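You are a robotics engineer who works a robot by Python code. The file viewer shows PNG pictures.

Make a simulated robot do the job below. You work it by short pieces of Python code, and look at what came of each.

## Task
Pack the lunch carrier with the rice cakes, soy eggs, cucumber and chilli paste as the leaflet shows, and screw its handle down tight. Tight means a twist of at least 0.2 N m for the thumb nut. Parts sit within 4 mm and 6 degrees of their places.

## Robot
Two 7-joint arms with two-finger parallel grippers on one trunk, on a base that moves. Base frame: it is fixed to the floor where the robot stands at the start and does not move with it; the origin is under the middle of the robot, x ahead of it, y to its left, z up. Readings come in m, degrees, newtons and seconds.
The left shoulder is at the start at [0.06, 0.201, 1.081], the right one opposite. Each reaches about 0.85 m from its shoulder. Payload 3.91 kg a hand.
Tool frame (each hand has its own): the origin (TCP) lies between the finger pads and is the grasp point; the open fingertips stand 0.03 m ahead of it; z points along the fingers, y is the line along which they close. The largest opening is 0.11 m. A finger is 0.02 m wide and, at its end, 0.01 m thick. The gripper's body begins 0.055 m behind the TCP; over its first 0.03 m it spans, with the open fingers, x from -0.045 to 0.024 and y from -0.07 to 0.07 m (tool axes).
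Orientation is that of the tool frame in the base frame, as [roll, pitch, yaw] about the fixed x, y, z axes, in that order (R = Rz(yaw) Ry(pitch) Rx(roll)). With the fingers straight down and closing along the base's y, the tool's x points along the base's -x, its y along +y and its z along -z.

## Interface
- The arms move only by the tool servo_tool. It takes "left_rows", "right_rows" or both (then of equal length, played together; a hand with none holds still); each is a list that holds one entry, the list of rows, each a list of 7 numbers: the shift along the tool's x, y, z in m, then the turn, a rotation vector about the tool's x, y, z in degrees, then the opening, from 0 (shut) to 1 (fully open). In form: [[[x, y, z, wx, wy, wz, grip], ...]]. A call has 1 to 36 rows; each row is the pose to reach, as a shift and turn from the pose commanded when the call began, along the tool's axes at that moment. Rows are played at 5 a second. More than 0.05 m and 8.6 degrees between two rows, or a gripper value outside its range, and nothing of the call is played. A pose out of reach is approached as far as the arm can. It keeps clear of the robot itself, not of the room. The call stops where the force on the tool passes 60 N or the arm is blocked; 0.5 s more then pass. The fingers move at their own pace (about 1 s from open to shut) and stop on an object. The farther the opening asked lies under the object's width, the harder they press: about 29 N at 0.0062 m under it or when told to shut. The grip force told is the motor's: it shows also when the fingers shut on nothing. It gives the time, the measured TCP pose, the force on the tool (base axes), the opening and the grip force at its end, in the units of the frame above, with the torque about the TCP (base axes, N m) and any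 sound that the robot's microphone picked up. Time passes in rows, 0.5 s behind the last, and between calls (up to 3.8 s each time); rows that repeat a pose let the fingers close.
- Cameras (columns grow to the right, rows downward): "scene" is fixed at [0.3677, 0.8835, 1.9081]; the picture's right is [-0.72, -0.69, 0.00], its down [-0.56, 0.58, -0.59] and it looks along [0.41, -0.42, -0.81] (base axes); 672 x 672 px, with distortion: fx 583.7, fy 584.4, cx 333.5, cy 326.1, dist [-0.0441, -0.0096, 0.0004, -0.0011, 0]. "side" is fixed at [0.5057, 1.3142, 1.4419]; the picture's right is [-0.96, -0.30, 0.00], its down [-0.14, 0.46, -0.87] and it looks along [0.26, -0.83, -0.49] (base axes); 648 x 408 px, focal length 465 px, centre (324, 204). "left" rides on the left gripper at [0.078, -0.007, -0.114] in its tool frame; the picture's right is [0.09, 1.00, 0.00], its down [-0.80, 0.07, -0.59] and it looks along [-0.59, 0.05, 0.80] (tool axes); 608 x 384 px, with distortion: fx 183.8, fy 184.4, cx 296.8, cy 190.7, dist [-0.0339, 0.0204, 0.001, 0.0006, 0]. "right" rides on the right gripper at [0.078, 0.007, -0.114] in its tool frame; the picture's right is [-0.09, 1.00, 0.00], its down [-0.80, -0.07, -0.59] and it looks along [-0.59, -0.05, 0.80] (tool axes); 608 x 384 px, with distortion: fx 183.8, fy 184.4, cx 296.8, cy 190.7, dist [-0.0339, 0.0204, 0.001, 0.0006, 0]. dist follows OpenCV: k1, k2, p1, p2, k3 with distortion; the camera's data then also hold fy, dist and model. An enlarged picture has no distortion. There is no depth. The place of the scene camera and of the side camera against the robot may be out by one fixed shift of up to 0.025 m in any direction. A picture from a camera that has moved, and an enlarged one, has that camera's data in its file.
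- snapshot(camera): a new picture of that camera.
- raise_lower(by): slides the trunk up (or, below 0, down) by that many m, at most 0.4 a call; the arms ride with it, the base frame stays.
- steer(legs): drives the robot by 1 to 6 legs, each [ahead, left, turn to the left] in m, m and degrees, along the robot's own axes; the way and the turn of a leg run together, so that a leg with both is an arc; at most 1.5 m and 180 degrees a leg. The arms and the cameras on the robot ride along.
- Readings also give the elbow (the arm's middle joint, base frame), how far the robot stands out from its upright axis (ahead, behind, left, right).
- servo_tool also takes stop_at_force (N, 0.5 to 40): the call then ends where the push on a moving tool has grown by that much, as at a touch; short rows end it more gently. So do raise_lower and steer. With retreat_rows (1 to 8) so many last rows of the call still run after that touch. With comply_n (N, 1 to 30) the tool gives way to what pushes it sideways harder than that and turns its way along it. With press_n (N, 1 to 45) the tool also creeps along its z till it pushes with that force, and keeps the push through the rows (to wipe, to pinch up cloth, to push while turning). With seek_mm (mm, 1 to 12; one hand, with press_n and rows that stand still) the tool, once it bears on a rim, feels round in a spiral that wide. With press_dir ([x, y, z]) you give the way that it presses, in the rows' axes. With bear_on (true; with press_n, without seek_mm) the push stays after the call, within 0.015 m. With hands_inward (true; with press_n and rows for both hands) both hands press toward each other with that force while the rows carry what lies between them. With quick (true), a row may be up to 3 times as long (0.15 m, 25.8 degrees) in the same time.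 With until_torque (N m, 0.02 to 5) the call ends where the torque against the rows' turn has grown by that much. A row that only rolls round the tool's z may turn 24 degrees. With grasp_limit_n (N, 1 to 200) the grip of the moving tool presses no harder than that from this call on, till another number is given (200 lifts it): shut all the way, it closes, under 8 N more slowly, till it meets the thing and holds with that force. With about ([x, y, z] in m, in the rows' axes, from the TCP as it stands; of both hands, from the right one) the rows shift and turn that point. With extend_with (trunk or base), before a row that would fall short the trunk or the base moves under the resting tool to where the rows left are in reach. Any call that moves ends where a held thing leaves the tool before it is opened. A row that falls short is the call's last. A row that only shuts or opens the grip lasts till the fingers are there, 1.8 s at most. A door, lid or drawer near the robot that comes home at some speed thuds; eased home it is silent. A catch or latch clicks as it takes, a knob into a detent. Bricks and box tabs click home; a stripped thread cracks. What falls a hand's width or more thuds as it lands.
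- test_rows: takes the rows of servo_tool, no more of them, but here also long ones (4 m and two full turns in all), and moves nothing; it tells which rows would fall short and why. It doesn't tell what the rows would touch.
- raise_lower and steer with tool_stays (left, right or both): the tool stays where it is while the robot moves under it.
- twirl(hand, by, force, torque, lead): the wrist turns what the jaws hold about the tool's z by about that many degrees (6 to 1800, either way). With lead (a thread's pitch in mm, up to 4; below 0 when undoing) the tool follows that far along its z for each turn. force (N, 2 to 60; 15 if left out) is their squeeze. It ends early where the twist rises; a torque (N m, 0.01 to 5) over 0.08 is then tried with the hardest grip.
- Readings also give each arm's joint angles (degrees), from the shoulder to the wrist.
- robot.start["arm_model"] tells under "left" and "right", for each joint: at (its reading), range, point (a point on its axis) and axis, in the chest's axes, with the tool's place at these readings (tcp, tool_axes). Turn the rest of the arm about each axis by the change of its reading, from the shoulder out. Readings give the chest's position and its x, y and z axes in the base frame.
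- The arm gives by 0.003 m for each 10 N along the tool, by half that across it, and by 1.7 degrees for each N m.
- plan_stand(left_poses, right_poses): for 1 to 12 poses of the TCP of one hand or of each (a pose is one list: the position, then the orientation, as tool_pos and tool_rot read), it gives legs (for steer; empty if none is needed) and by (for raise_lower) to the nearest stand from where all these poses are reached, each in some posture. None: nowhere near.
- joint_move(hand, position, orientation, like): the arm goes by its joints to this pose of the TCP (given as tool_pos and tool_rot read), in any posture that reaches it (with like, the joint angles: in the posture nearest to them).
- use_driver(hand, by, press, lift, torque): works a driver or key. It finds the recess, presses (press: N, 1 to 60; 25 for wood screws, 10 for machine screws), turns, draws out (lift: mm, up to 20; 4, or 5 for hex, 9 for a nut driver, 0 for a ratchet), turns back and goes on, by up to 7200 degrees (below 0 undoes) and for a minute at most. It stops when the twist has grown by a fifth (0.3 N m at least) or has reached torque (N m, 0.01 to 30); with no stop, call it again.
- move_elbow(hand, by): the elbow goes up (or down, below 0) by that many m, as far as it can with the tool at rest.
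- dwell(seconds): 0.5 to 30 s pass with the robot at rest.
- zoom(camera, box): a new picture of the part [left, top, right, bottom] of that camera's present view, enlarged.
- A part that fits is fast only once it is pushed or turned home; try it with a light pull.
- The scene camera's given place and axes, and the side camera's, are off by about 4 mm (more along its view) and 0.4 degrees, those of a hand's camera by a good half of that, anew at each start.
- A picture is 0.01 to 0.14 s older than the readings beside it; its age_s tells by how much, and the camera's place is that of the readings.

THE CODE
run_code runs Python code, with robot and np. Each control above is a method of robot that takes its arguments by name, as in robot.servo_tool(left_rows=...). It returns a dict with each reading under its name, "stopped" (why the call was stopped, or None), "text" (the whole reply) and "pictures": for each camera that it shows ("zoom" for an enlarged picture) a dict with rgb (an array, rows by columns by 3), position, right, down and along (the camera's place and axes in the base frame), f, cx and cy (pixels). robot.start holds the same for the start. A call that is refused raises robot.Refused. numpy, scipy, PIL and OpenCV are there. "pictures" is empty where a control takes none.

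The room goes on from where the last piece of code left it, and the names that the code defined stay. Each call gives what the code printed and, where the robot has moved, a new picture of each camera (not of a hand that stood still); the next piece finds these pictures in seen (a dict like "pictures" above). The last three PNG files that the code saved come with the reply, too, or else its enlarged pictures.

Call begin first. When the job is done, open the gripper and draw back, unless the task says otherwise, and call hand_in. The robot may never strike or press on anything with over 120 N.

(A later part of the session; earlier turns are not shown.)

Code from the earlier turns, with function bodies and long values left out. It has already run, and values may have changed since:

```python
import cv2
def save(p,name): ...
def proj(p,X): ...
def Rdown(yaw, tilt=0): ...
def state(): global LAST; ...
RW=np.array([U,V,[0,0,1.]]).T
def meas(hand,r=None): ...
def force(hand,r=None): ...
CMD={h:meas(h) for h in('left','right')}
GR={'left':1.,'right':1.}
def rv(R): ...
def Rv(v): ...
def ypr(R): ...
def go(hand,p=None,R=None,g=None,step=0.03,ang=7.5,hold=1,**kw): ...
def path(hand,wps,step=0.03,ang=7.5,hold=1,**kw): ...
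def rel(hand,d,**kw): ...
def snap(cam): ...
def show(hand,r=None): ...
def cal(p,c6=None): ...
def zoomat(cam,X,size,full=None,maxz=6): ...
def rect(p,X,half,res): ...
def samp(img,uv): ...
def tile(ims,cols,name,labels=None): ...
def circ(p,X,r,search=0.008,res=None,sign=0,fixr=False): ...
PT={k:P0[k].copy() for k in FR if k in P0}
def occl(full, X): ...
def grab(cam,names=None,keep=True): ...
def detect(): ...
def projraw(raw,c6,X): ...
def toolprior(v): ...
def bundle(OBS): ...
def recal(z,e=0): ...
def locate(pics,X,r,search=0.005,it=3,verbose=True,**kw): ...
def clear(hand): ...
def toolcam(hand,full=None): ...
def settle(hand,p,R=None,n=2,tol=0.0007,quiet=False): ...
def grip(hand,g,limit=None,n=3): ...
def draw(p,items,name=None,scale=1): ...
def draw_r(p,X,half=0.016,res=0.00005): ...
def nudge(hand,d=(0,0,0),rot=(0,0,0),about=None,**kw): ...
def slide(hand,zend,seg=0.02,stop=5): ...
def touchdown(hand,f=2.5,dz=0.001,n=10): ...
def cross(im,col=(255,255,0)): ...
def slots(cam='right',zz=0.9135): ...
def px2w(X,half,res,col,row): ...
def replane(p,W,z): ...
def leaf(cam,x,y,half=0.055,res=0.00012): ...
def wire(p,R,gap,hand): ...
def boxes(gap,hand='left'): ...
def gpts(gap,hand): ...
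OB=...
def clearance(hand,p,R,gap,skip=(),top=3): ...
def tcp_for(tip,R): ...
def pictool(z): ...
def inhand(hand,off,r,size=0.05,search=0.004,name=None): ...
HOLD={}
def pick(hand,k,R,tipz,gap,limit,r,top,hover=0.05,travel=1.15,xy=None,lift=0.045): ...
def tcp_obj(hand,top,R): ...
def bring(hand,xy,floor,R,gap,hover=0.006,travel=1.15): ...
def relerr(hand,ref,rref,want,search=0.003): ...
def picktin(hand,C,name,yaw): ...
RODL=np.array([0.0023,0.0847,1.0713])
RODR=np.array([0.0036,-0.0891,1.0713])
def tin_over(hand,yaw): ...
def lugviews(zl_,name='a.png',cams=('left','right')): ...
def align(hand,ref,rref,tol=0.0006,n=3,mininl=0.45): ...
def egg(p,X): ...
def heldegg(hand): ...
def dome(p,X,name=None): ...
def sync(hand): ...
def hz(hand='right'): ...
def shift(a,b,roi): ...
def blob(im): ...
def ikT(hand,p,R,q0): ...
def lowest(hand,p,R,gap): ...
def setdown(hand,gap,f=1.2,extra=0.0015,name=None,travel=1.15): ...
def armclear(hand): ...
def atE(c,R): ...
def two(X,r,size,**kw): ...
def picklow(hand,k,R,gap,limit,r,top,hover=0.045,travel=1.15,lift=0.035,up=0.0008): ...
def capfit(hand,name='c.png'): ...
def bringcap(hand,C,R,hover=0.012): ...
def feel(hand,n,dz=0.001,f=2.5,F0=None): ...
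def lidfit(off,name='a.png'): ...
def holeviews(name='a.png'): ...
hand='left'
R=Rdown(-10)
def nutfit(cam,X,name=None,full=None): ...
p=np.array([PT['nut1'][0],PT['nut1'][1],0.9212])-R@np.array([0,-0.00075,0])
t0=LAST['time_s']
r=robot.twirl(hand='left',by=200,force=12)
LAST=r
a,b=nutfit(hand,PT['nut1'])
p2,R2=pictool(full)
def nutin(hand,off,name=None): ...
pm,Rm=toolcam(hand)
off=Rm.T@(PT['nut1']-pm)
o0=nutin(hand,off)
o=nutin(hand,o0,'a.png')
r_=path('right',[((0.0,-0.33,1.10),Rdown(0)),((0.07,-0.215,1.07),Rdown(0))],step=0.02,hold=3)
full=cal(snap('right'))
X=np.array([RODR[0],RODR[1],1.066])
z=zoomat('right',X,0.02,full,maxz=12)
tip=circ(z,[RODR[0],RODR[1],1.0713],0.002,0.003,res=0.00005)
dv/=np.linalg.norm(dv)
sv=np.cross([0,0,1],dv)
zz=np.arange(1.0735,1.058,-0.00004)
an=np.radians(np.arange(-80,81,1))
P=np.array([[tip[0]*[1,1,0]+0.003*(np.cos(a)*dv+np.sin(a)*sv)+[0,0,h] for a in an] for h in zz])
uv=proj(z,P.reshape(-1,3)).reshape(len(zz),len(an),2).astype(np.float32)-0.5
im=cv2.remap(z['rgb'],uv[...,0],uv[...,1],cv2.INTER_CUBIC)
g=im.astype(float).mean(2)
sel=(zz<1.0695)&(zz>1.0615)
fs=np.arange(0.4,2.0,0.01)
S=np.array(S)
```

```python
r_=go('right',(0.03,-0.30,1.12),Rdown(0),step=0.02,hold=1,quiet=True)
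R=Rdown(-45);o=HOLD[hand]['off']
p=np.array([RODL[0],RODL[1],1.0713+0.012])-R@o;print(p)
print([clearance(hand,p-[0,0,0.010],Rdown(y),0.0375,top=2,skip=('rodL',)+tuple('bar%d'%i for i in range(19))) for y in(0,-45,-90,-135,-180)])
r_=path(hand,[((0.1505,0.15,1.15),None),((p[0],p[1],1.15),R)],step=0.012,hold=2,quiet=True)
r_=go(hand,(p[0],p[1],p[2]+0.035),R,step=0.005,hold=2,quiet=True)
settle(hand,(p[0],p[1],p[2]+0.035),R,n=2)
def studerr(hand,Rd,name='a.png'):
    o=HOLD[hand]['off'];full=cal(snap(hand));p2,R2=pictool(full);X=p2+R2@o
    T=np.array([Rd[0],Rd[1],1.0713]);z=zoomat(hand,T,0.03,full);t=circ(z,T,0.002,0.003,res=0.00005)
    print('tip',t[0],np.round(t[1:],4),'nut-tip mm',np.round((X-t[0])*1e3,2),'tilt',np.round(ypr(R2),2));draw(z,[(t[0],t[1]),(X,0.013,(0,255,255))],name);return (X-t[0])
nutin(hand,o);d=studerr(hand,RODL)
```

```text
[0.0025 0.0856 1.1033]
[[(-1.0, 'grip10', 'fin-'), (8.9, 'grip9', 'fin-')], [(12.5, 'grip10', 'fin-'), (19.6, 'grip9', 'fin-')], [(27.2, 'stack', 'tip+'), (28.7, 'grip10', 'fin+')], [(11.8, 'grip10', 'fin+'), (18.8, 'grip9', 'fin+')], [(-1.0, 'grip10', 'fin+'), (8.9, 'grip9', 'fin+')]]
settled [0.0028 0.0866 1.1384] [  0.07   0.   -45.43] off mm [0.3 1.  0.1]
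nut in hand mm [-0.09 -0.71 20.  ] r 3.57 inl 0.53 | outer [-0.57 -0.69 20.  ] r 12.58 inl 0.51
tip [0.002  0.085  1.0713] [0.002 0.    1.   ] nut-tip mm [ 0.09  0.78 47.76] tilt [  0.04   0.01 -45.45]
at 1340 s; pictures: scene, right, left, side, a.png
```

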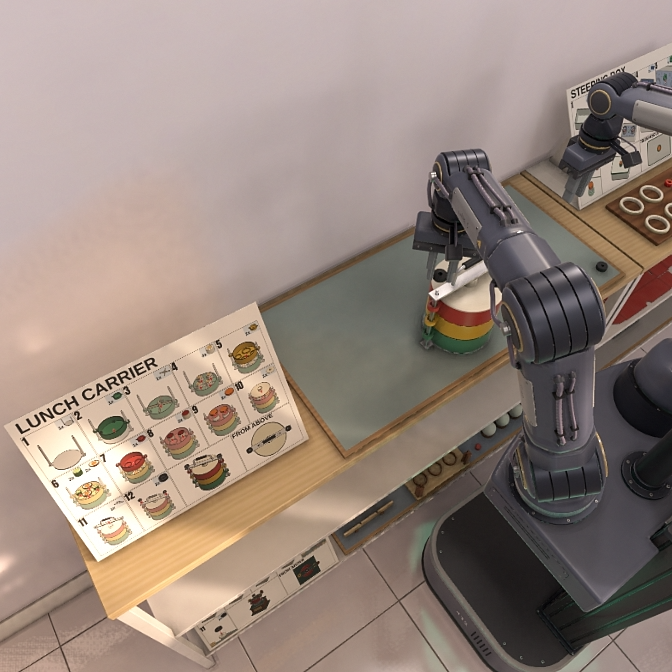

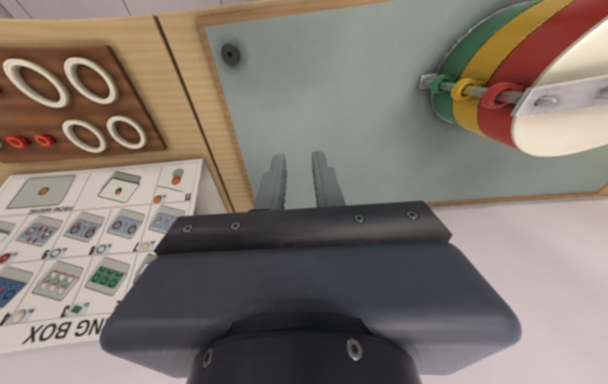

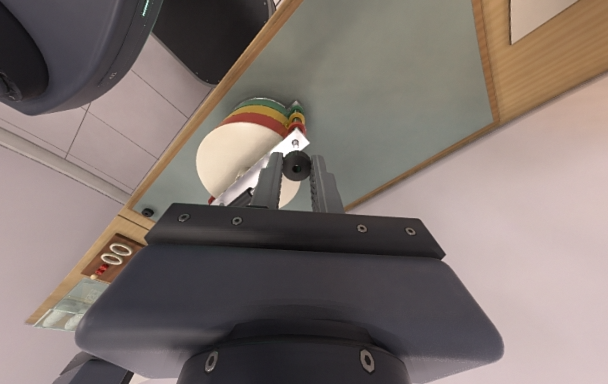

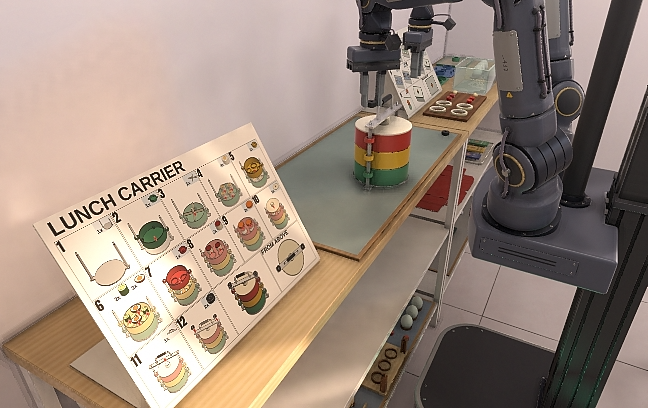

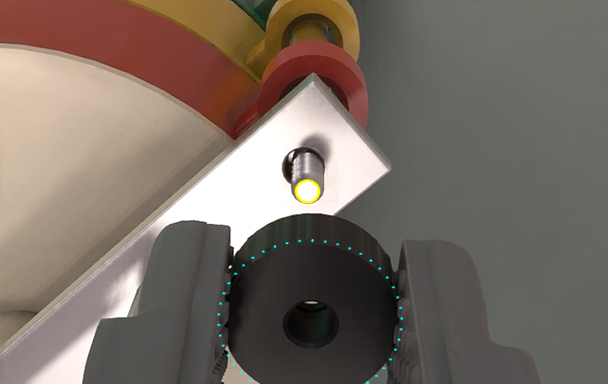

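```python
REF={}
def setref(hand,Rd,corner):
    full=cal(snap(hand));T=np.array([Rd[0],Rd[1],1.0713]);z=zoomat(hand,T,0.03,full);t=circ(z,T,0.002,0.003,res=0.00005)
    C=np.array([t[0][0]+corner[0],t[0][1]+corner[1],1.0611]);im=rect(z,C,0.004,0.00005)
    REF[hand]=dict(T=t[0],C=C,im=im);print('tip',t[0],np.round(t[1:],4));return im
def edges(im):
    g=cv2.GaussianBlur(im.astype(np.float32),(0,0),2);gx=cv2.Sobel(g,cv2.CV_32F,1,0);gy=cv2.Sobel(g,cv2.CV_32F,0,1);m=np.sqrt((gx**2+gy**2).sum(2));return np.sqrt(m)
def referr(hand,name='a.png'):
    Rf=REF[hand];full=cal(snap(hand));p2,R2=pictool(full);X=p2+R2@HOLD[hand]['off']
    z=zoomat(hand,Rf['C'],0.03,full);im=rect(z,Rf['C'],0.007,0.00005)
    s=cv2.matchTemplate(edges(im),edges(Rf['im']),cv2.TM_CCOEFF_NORMED);i,j=np.unravel_index(s.argmax(),s.shape);m=(s.shape[0]-1)//2
    sh=np.array([-(i-m),-(j-m),0])*0.00005;T=Rf['T']+sh;d=X-T
    print('match',round(float(s.max()),2),'ref shift mm',np.round(sh[:2]*1e3,2),'nut top - tip mm',np.round(d*1e3,2),'rpy',np.round(ypr(R2),2))
    tile([Rf['im'],im[i:i+161,j:j+161],im,z['rgb']],4,name) if False else tile([np.vstack([Rf['im'],im[i:i+161,j:j+161]]),z['rgb']],2,name)
    return d
setref(hand,RODL,(-0.011,0.012))
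r_=rel(hand,(-d[0],-0.7*d[1],-(d[2]-0.012-0.004)),step=0.004,stop_at_force=2.5,hold=3);assert not r_['stopped']
d=referr(hand)
tile([zoomat('side',(RODL[0],RODL[1],1.072),0.02,maxz=14)['rgb'],zoomat('scene',(RODL[0],RODL[1],1.072),0.02,maxz=14)['rgb'][130:538,12:660]],2,'b.png')
```

```text
tip [0.002  0.085  1.0713] [0.0021 0.     1.    ]
left t=1342 p [0.0011 0.0861 1.1047] rpy [  0.1   0.1 -45.4] err mm [-2.1  0.8 -1.3] F [ 1.1  1.5 -0.4] T [0.01 0.   0.  ] gap 0.0234 gf 17.9 
match 0.56 ref shift mm [ 0.75 -2.  ] nut top - tip mm [-1.25  0.51 15.21] rpy [ -0.04   0.04 -45.41]
at 1342 s; pictures: scene, left, side, a.png, b.png
```

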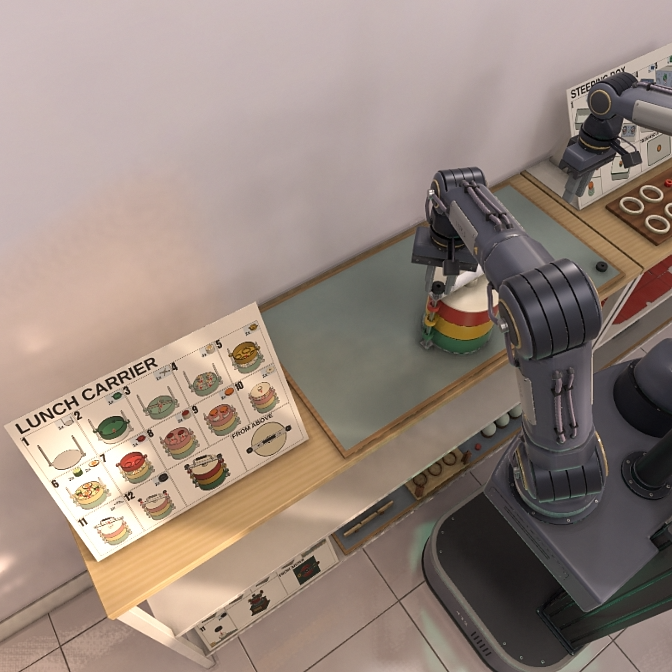

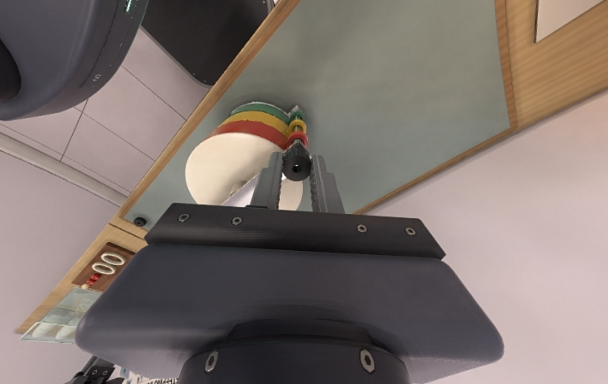

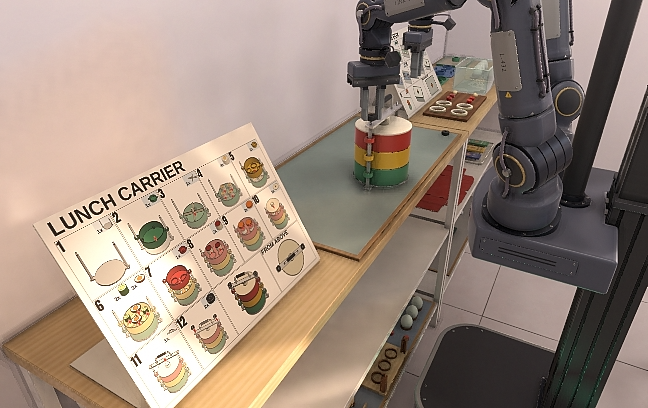

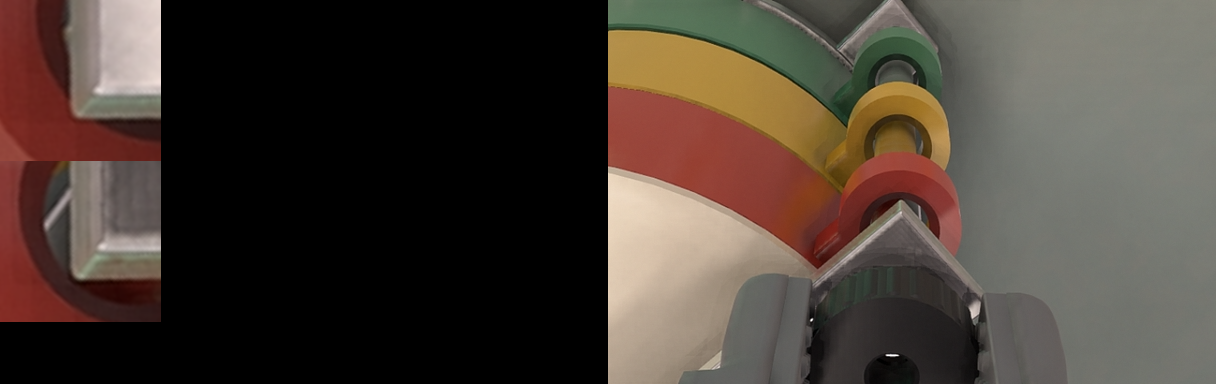

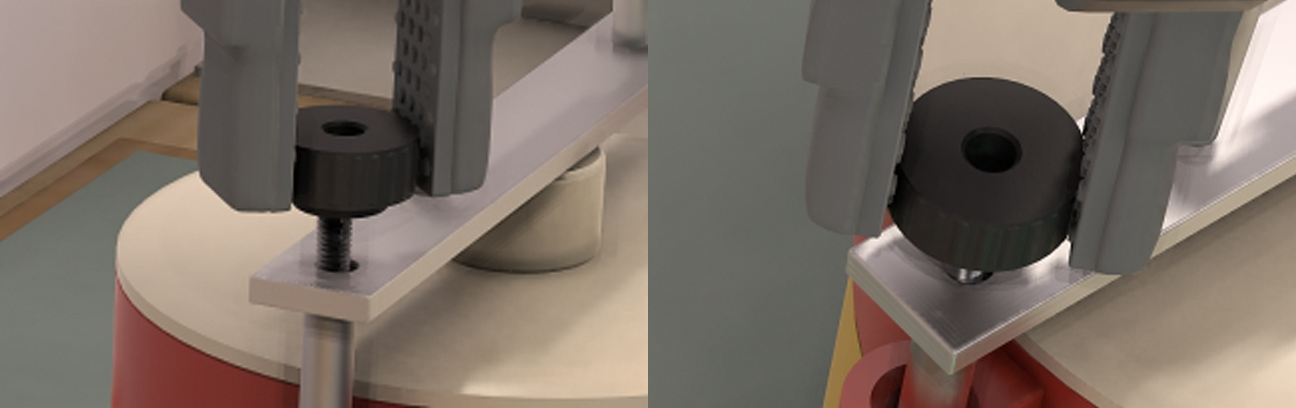

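```python
def axisview(hand,Rd,name='b.png',cams=('side','scene')):
    pm,Rm=toolcam(hand);X=pm+Rm@HOLD[hand]['off'];ims=[]
    for cam in cams:
        z=zoomat(cam,(Rd[0],Rd[1],1.065),0.03,maxz=10)
        dv=(z['position']-X)*[1,1,0];dv/=np.linalg.norm(dv);sv=np.cross([0,0,1],dv)  # picture right
        hh=np.arange(1.098,1.02,-0.0001);ss=np.arange(-0.02,0.02001,0.0001)
        P=np.array([Rd[0],Rd[1],0])+hh[:,None,None]*np.array([0,0,1.])+ss[None,:,None]*sv
        uv=proj(z,P.reshape(-1,3)).reshape(len(hh),len(ss),2).astype(np.float32)-0.5
        im=cv2.remap(z['rgb'],uv[...,0],uv[...,1],cv2.INTER_CUBIC);im=(255*(im/255.)**0.7).astype(np.uint8)
        im[::6,200]=(255,255,0)
        for s in(-30,30): im[::10,200+s]=(0,255,255)
        for s in(-130,130): im[::10,200+s]=(0,255,0)
        print(cam,'right is',np.round(sv,2));ims.append(im)
    tile(ims,len(ims),name)
axisview(hand,RODL)
```

```text
side right is [-0.92 -0.39  0.  ]
scene right is [-0.76 -0.65  0.  ]
at 1342 s; pictures: b.png
```

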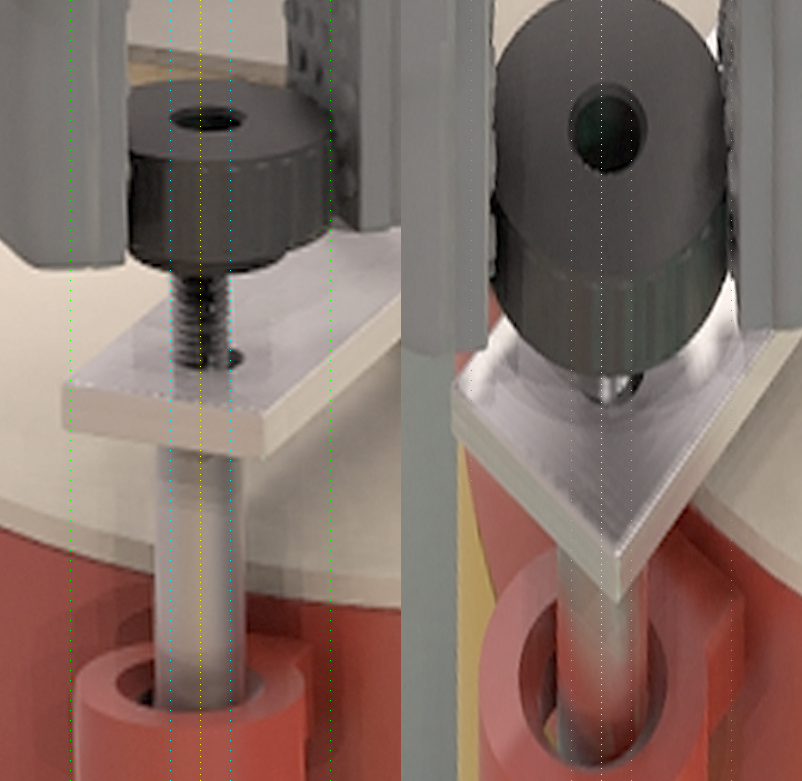

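```python
rel(hand,(0.001,-0.0004,-0.0005),hold=4,quiet=True)
d=referr(hand)
state();F0=np.array(LAST[hand+'_mean force'])@RW;print(F0)
F0=feel(hand,8,dz=0.0008,f=2.5,F0=F0);show(hand)
d=referr(hand);axisview(hand,RODL)
```

```text
match 0.59 ref shift mm [ 1.6  -0.95] nut top - tip mm [ 0.06  0.08 13.55] rpy [  0.05  -0.06 -45.36]
[ 0.1318 -0.044  -0.17  ]
  top z 1.0848 F [-0.2 -0.2  0.6]  []
  top z 1.0830 F [-0.3  0.1 -0.5]  []
  top z 1.0831 F [ 0.7 -0.5  0.4]  []
  top z 1.0826 F [-0.2  0.5  0.8]  []
  top z 1.0826 F [ 0.2 -0.5 -0.9]  []
  top z 1.0813 F [-1.7  0.4  0.5]  []
  top z 1.0806 F [-2.1 -0.7  1.1]  []
  top z 1.0796 F [-2.4 -1.   0.6]  []
left t=1353 p [0.0027 0.0859 1.0999] rpy [ -0.1   0.2 -45.4] err mm [-1.5  0.9  0.8] F [-2.2 -1.1  0.4] T [0.02 0.06 0.02] gap 0.0234 gf 17.5 
match 0.52 ref shift mm [ 1.3 -0.4] nut top - tip mm [ 0.43 -0.03  8.09] rpy [ -0.12   0.05 -45.34]
side right is [-0.92 -0.39  0.  ]
scene right is [-0.75 -0.66  0.  ]
at 1353 s; pictures: scene, left, side, a.png, b.png
```

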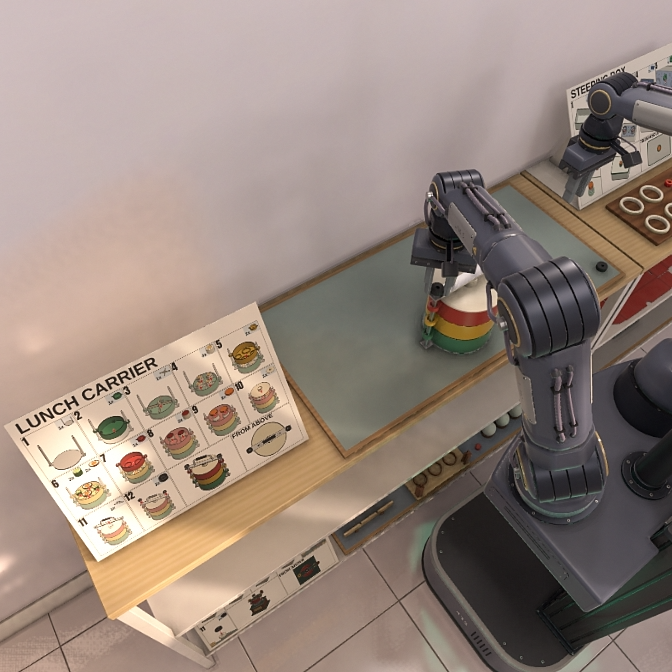

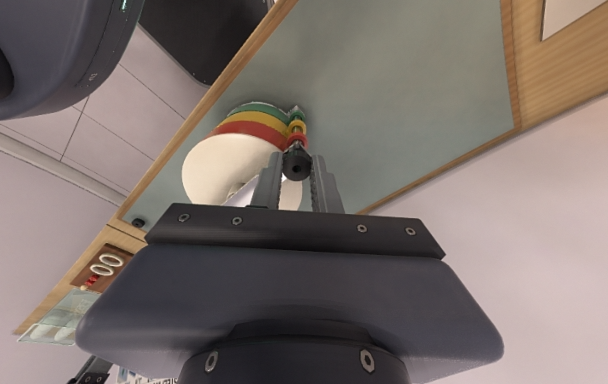

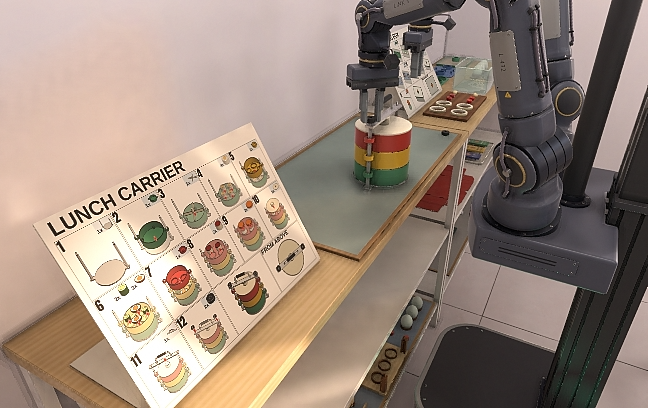

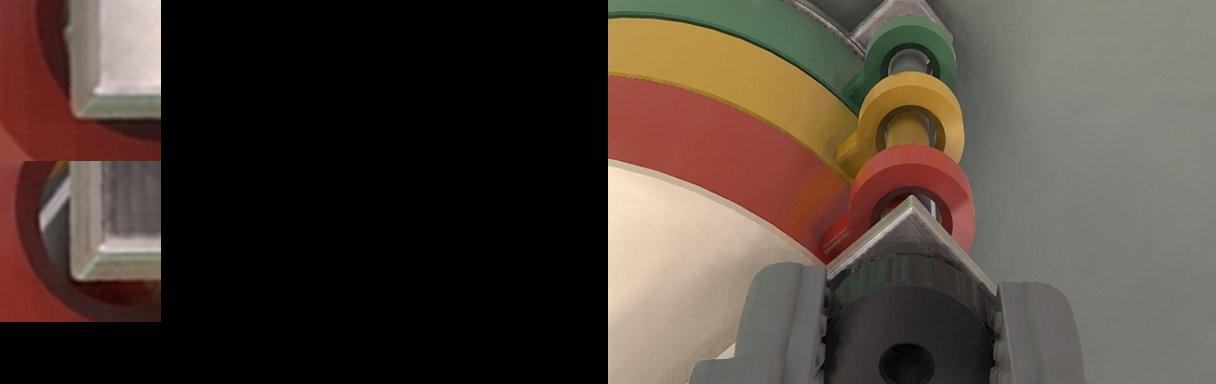

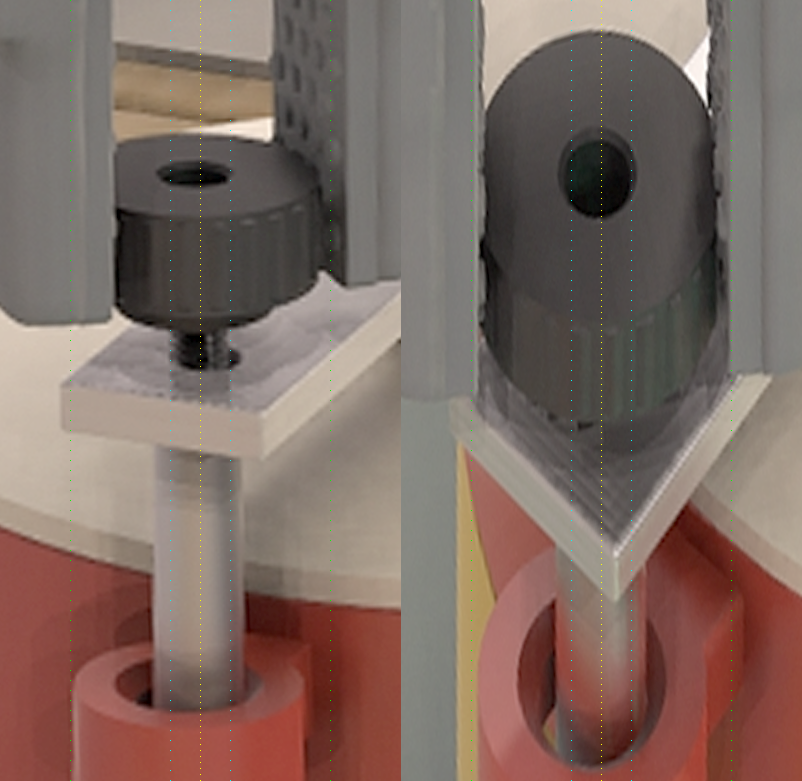

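```python
rel(hand,(-0.0005,-0.0002,-0.0005),hold=4,quiet=True);print(force(hand))
F0=feel(hand,6,dz=0.0006,f=2.5,F0=F0);show(hand)
d=referr(hand);axisview(hand,RODL)
```

```text
(array([-0.4777,  0.8196, -2.5   ]), array([-0.0098, -0.002 ,  0.    ]))
  top z 1.0777 F [ 0.7  0.3 -1.6]  []
  top z 1.0777 F [ 1.4  1.3 -0.8]  []
  top z 1.0777 F [1.1 2.9 2.5]  []
  top z 1.0776 F [-0.1  2.2  5. ]  []
left t=1358 p [0.0026 0.0847 1.0971] rpy [  0.1   0.  -45.4] err mm [-1.1 -0.   0.9] F [0.1 2.2 4.8] T [0.02 0.04 0.  ] gap 0.0234 gf 17.2 
match 0.54 ref shift mm [0.95 0.65] nut top - tip mm [-0.   -0.28  6.85] rpy [  0.16   0.03 -45.42]
side right is [-0.92 -0.39  0.  ]
scene right is [-0.76 -0.66  0.  ]
at 1358 s; pictures: scene, side, a.png, b.png
```

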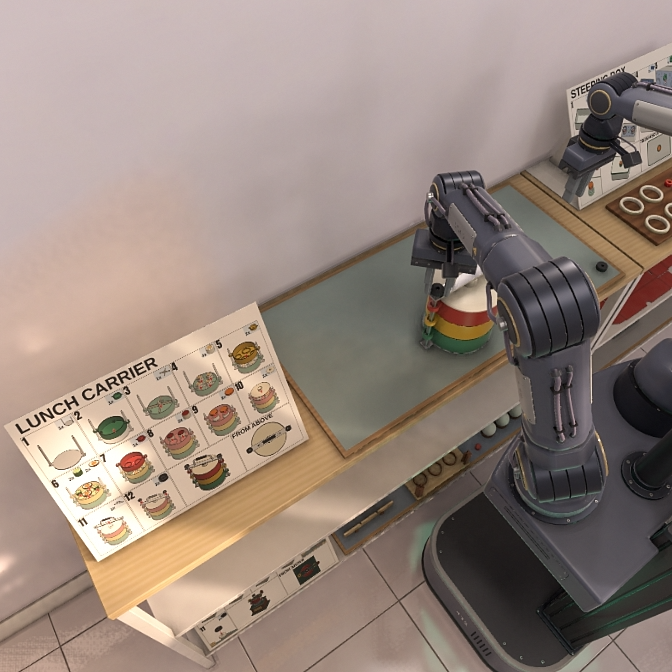

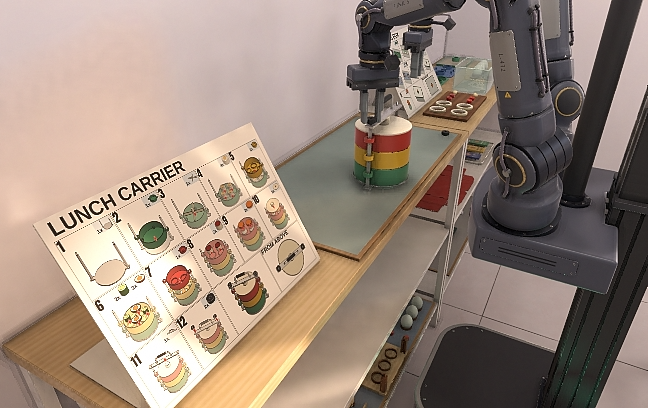

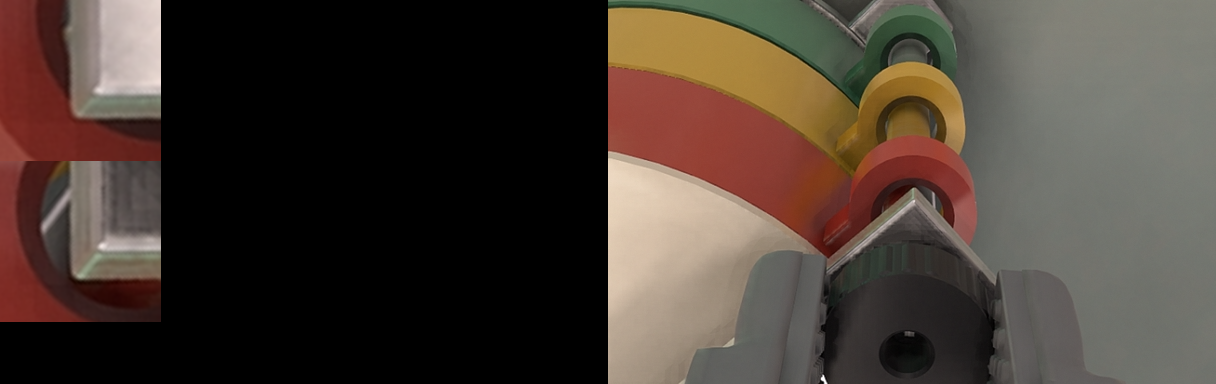

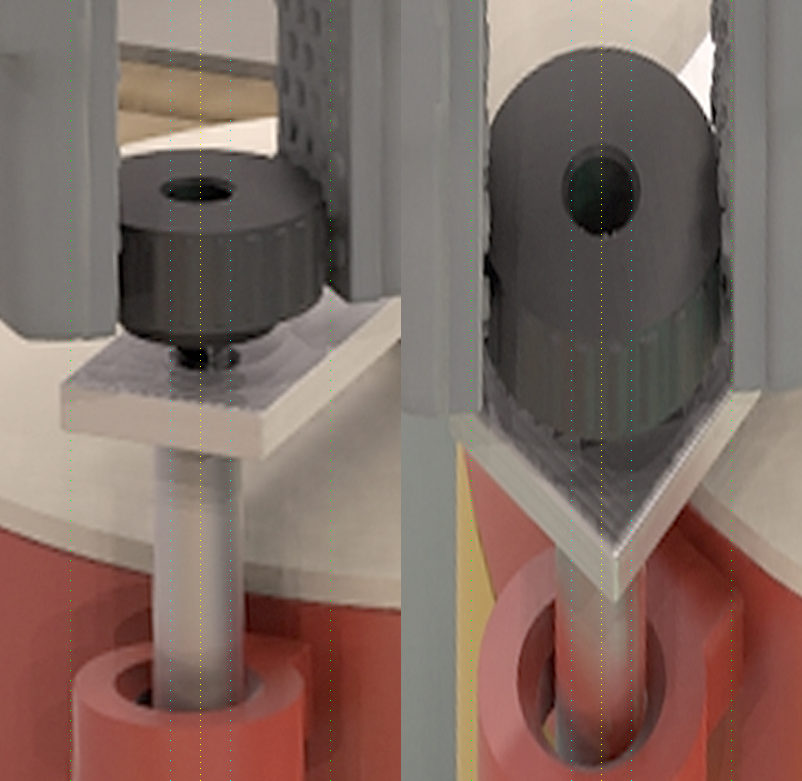

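```python
def mf(hand):
    r=robot.dwell(seconds=1.0);global LAST;LAST=r;return np.array(r[hand+'_mean force'])@RW
rel(hand,(0,0.0003,0.0006),hold=3,quiet=True);print(mf(hand))
for k in range(3):
    p_,R_=CMD[hand]
    r_=go(hand,p_+[0,0,-0.00008],Rv((0,0,-30))@R_,ang=6,hold=3,until_torque=0.1)
    if r_['stopped']: break
print(mf(hand))
z0=toolcam(hand)[0][2]
for k in range(3):
    rel(hand,(0,0,0.0007),hold=3,quiet=True);F=mf(hand);print('pull',np.round(F,1),round((toolcam(hand)[0][2]-z0)*1e3,1))
    if F[2]<-2.5: break
axisview(hand,RODL)
```

```text
[1.3737 1.7376 2.08  ]
left t=1362 p [0.0024 0.0848 1.097 ] rpy [  0.2  -0.1 -75.4] err mm [-1.3 -0.2  0.2] F [3.5 0.1 4.2] T [-0.02 -0.06  0.02] gap 0.0234 gf 17.3 
left t=1363 p [0.0024 0.0848 1.0969] rpy [   0.1   -0.2 -105.4] err mm [-1.3 -0.2  0.2] F [-1.  -0.7  2. ] T [-0.07 -0.    0.01] gap 0.0234 gf 17.2 
left t=1365 p [0.0024 0.0849 1.0968] rpy [   0.2    0.1 -135.5] err mm [-1.3 -0.2  0.2] F [ 0.3 -2.   3.9] T [-0.03 -0.02  0.02] gap 0.0234 gf 17.3 
[ 0.5792 -2.1367  4.05  ]
pull [1.1 0.8 1.9] 0.1
pull [ 1.5  1.3 -1. ] 0.1
pull [ 1.   1.1 -1.4] 0.9
side right is [-0.92 -0.39  0.  ]
scene right is [-0.76 -0.65  0.  ]
at 1372 s; pictures: scene, left, side, b.png
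```

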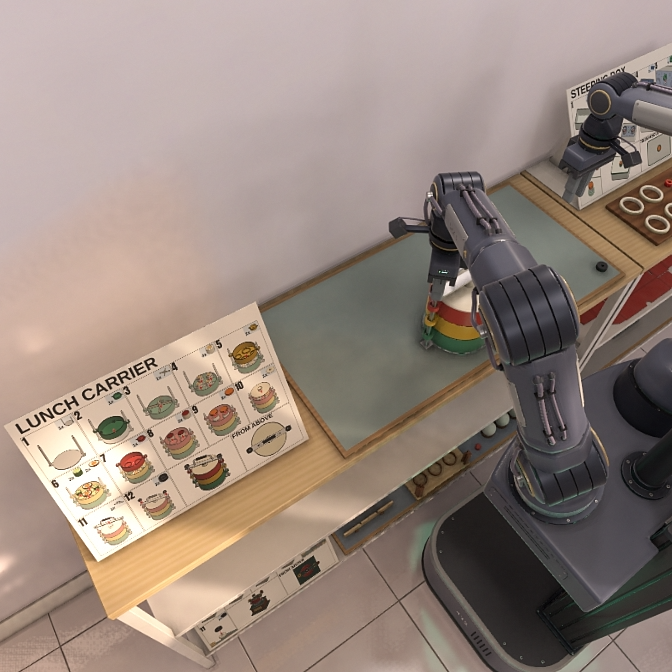

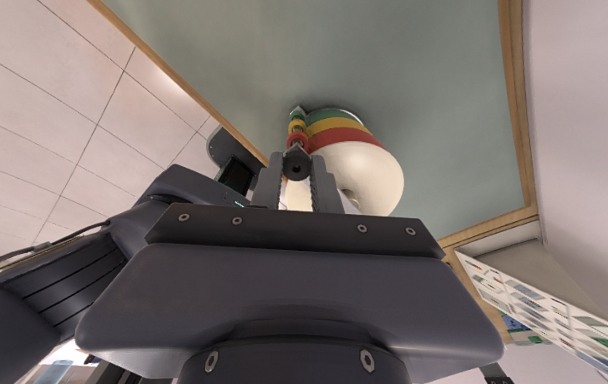

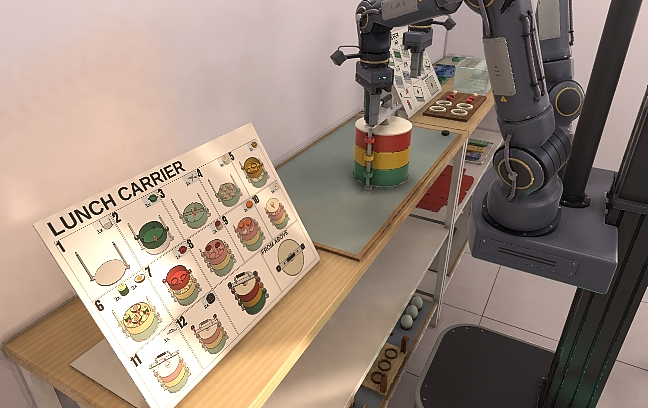

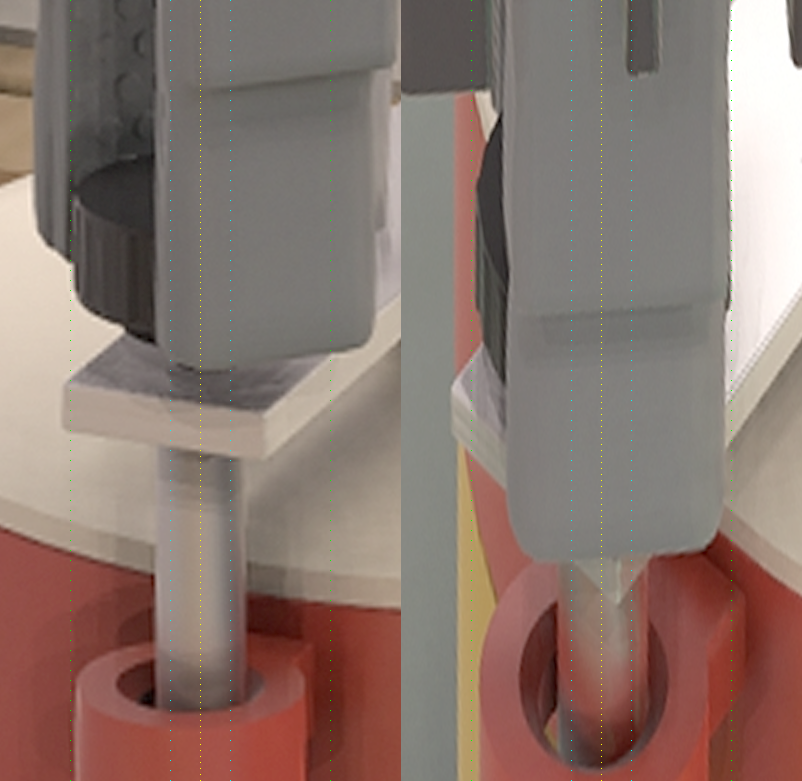

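```python
rel(hand,(0,0,-0.0009),hold=3,quiet=True);print(mf(hand))
grip(hand,0.035/0.11,n=3)
p_,R_=CMD[hand];r_=go(hand,p_,Rdown(-45),ang=8,hold=3)
def nutrow(Rd,zg,cam='side',hand=None):
    z=zoomat(cam,(Rd[0],Rd[1],1.068),0.03,maxz=10)
    dv=(z['position']-np.array([Rd[0],Rd[1],1.07]))*[1,1,0];dv/=np.linalg.norm(dv);sv=np.cross([0,0,1],dv)
    hh=np.arange(1.088,1.05,-0.00005);ss=np.arange(-0.016,0.01601,0.00005)
    P=np.array([Rd[0],Rd[1],0])+hh[:,None,None]*np.array([0,0,1.])+ss[None,:,None]*sv
    uv=proj(z,P.reshape(-1,3)).reshape(len(hh),len(ss),2).astype(np.float32)-0.5
    im=cv2.remap(z['rgb'],uv[...,0],uv[...,1],cv2.INTER_CUBIC);g=cv2.GaussianBlur(im.astype(np.float32).mean(2),(0,0),2)
    pr=g[:,290:350].mean(1);sel=np.abs(hh-zg)<0.003;base=np.percentile(pr[sel],80);w=np.clip(base-pr-0.35*(base-pr[sel].min()),0,None)*sel
    zc=(w*hh).sum()/w.sum();im=(255*(im/255.)**0.65).astype(np.uint8);im[int((1.088-zc)/0.00005),::5]=(255,255,0)
    print('nut top z %.5f'%zc);return zc,im
za,i1=nutrow(RODL,1.079)
def tw(hand,by,**kw):
    global LAST
    r=robot.twirl(hand=hand,by=by,**kw);LAST=r;CMD[hand]=meas(hand,r);GR[hand]=r[hand+'_finger_gap']/0.11;show(hand,r);return r
r=tw(hand,366,force=15,lead=1.0)
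zb,i2=nutrow(RODL,1.078);tile([i1,i2],2,'a.png')
```

```text
[ 0.3993  0.7781 -0.83  ]
left t=1375 p [0.0016 0.085  1.099 ] rpy [   0.1    0.1 -135.3] err mm [-2.1 -0.   1.2] F [-0.5 -1.2 -0.4] T [ 0.02 -0.03  0.04] gap 0.0351 gf 0.1 
left t=1378 p [0.002  0.0864 1.097 ] rpy [  0.   -0.1 -45. ] err mm [-1.7  1.4 -0.8] F [-1.2  0.3  0.4] T [0.01 0.   0.01] gap 0.0351 gf 0.1 
nut top z 1.07869
left t=1405 p [0.0017 0.0853 1.0959] rpy [  0.1  -0.3 -51.7] err mm [0. 0. 0.] F [-0.7  1.4 -0.6] T [-0.    0.02  0.  ] gap 0.0381 gf 0.1 
   > fingers rolled: 366.0
   > strokes: 4
nut top z 1.07770
at 1405 s; pictures: scene, left, side, a.png
```

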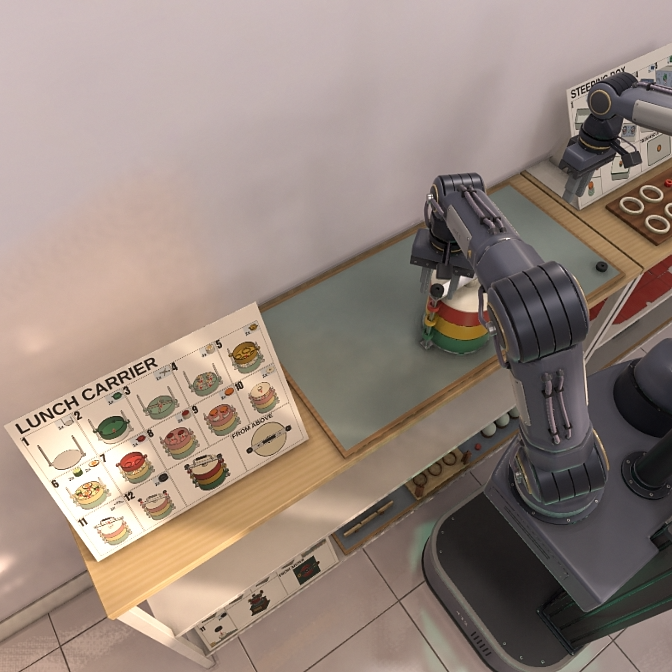

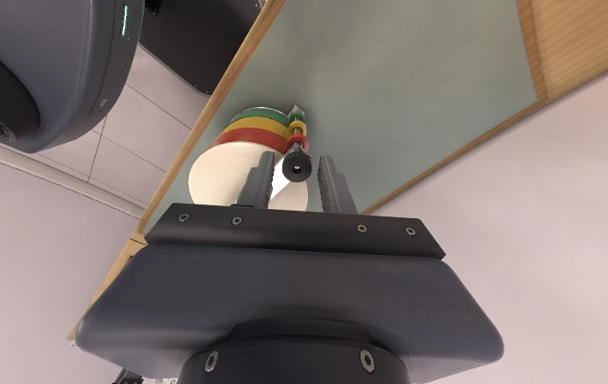

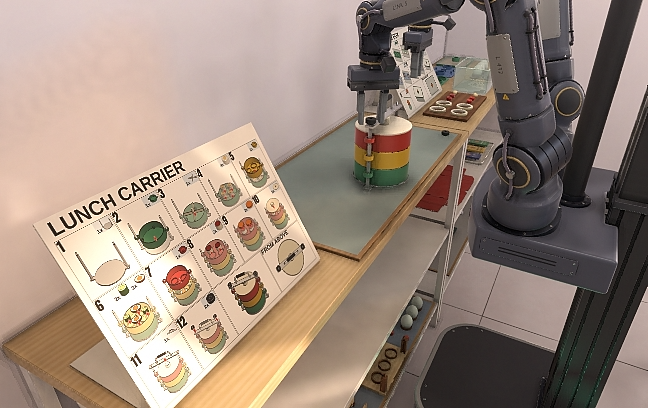

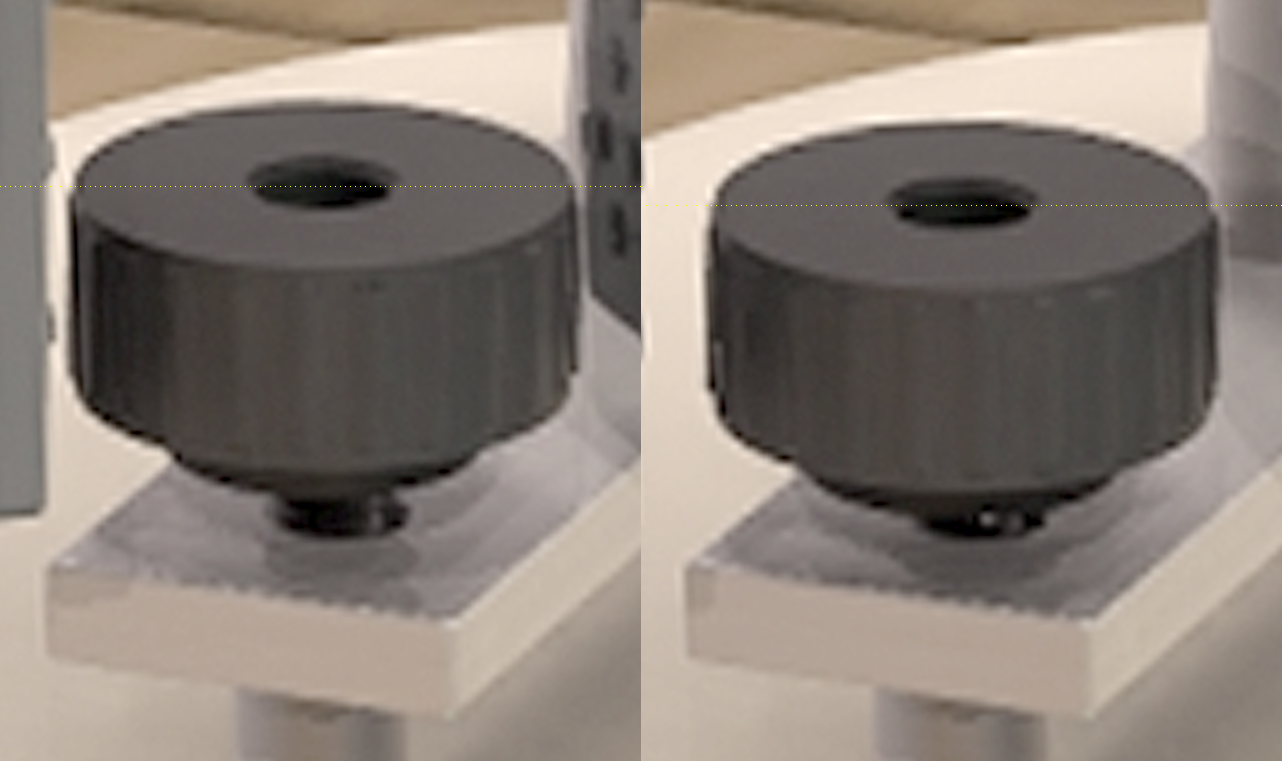

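```python
pL=np.array([0.0024,0.0852,CMD[hand][0][2]])
r_=go(hand,CMD[hand][0],Rdown(-45),ang=8,hold=3)
r=tw(hand,726,force=15,lead=1.0)
zc,i3=nutrow(RODL,1.076);tile([i2,i3],2,'a.png')
```

```text
left t=1406 p [0.0022 0.086  1.0951] rpy [  0.1  -0.2 -44.9] err mm [ 0.5  0.6 -0.8] F [0.1 0.3 0.3] T [-0.05  0.02  0.02] gap 0.0381 gf 0.0 
left t=1454 p [0.0031 0.0848 1.0938] rpy [  0.   -0.2 -51.3] err mm [0. 0. 0.] F [-0.3  1.5 -0.3] T [0.   0.   0.03] gap 0.0377 gf 0.1 
   > fingers rolled: 726.0
   > strokes: 6
nut top z 1.07565
at 1454 s; pictures: scene, side, a.png
```

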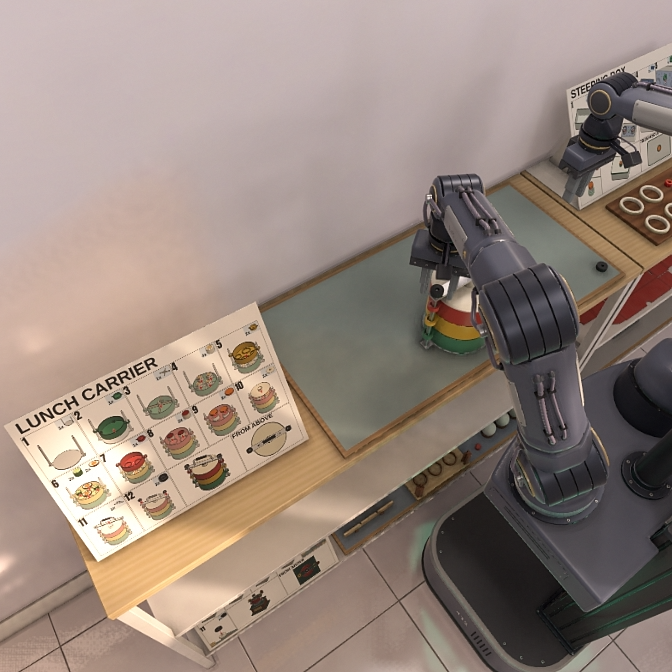

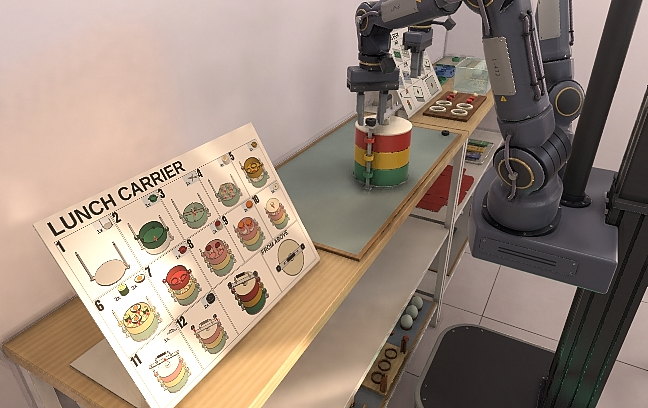

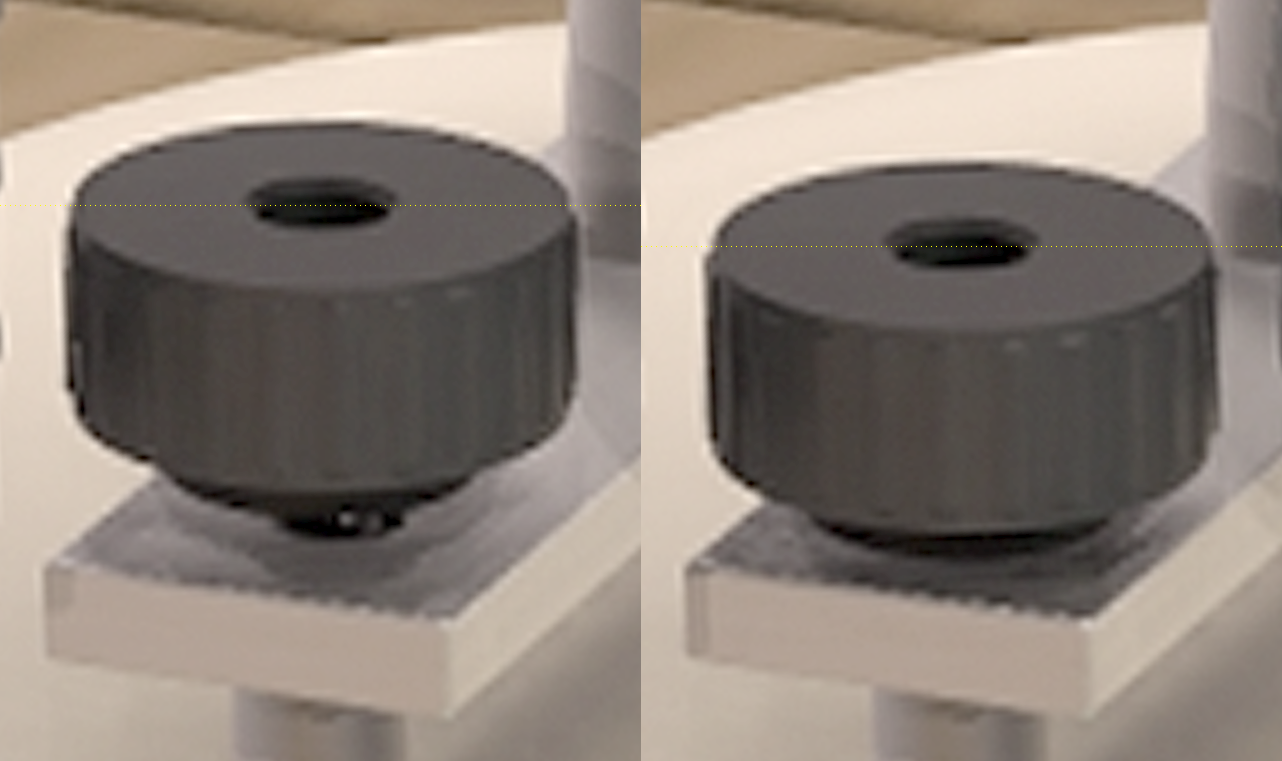

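```python
r_=rel('left',(0,0,0.03),step=0.005,stop_at_force=3,hold=1,quiet=True);assert not r_['stopped']
r_=path('left',[((0.0025,0.095,1.16),None),((0.03,0.27,1.16),Rdown(-10))],step=0.02,hold=1);sync('left')
OB['nutL']=(RODL[0],RODL[1],0,0.013,1.076)
hand='right';PT['nut2']=np.array([-0.0607,-0.3921,0.902])
R=Rdown(-45);p=np.array([PT['nut2'][0],PT['nut2'][1],0.9212])
print(clearance(hand,p,R,0.04,skip=('nut2',)))
r_=path(hand,[((p[0],p[1],1.08),R,0.04/0.11)],step=0.025,quiet=True)
r_=go(hand,p+[0,0,0.03],R,step=0.015,hold=3,quiet=True)
settle(hand,p+[0,0,0.03],R,n=2)
print(LAST['right_joint angles'])
full=cal(snap(hand));a,b=nutfit(hand,PT['nut2'],'a.png',full);print(a,b)
p2,R2=pictool(full);print('nut in tool',np.round(R2.T@(b[0]-p2)*1e3,2))
```

```text
left t=1459 p [0.0294 0.2715 1.1612] rpy [ 0.1 -0.5 -9.8] err mm [-0.6  1.5  1.2] F [ 1.  -0.2  0.3] T [-0.02  0.03 -0.03] gap 0.0377 gf 0.0 
[(694.5, 'leaflet', 'cam')]
settled [-0.0602 -0.3922  0.9515] [ -0.2   -0.09 -44.91] off mm [ 0.5 -0.1  0.3]
[-20.7, 20.4, -47.2, 117.1, -5.7, 40.5, 25.5]
(array([-0.0622, -0.392 ,  0.902 ]), np.float64(0.003480226463398289), np.float64(4.280613507060019e-05), np.float64(0.5888888888888889)) (array([-0.0618, -0.3922,  0.902 ]), np.float64(0.012412611195183023), np.float64(4.531648448501416e-05), np.float64(0.6777777777777778))
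nut in tool [ 0.85 -0.57 49.57]
at 1464 s; pictures: scene, right, left, side, a.png
```

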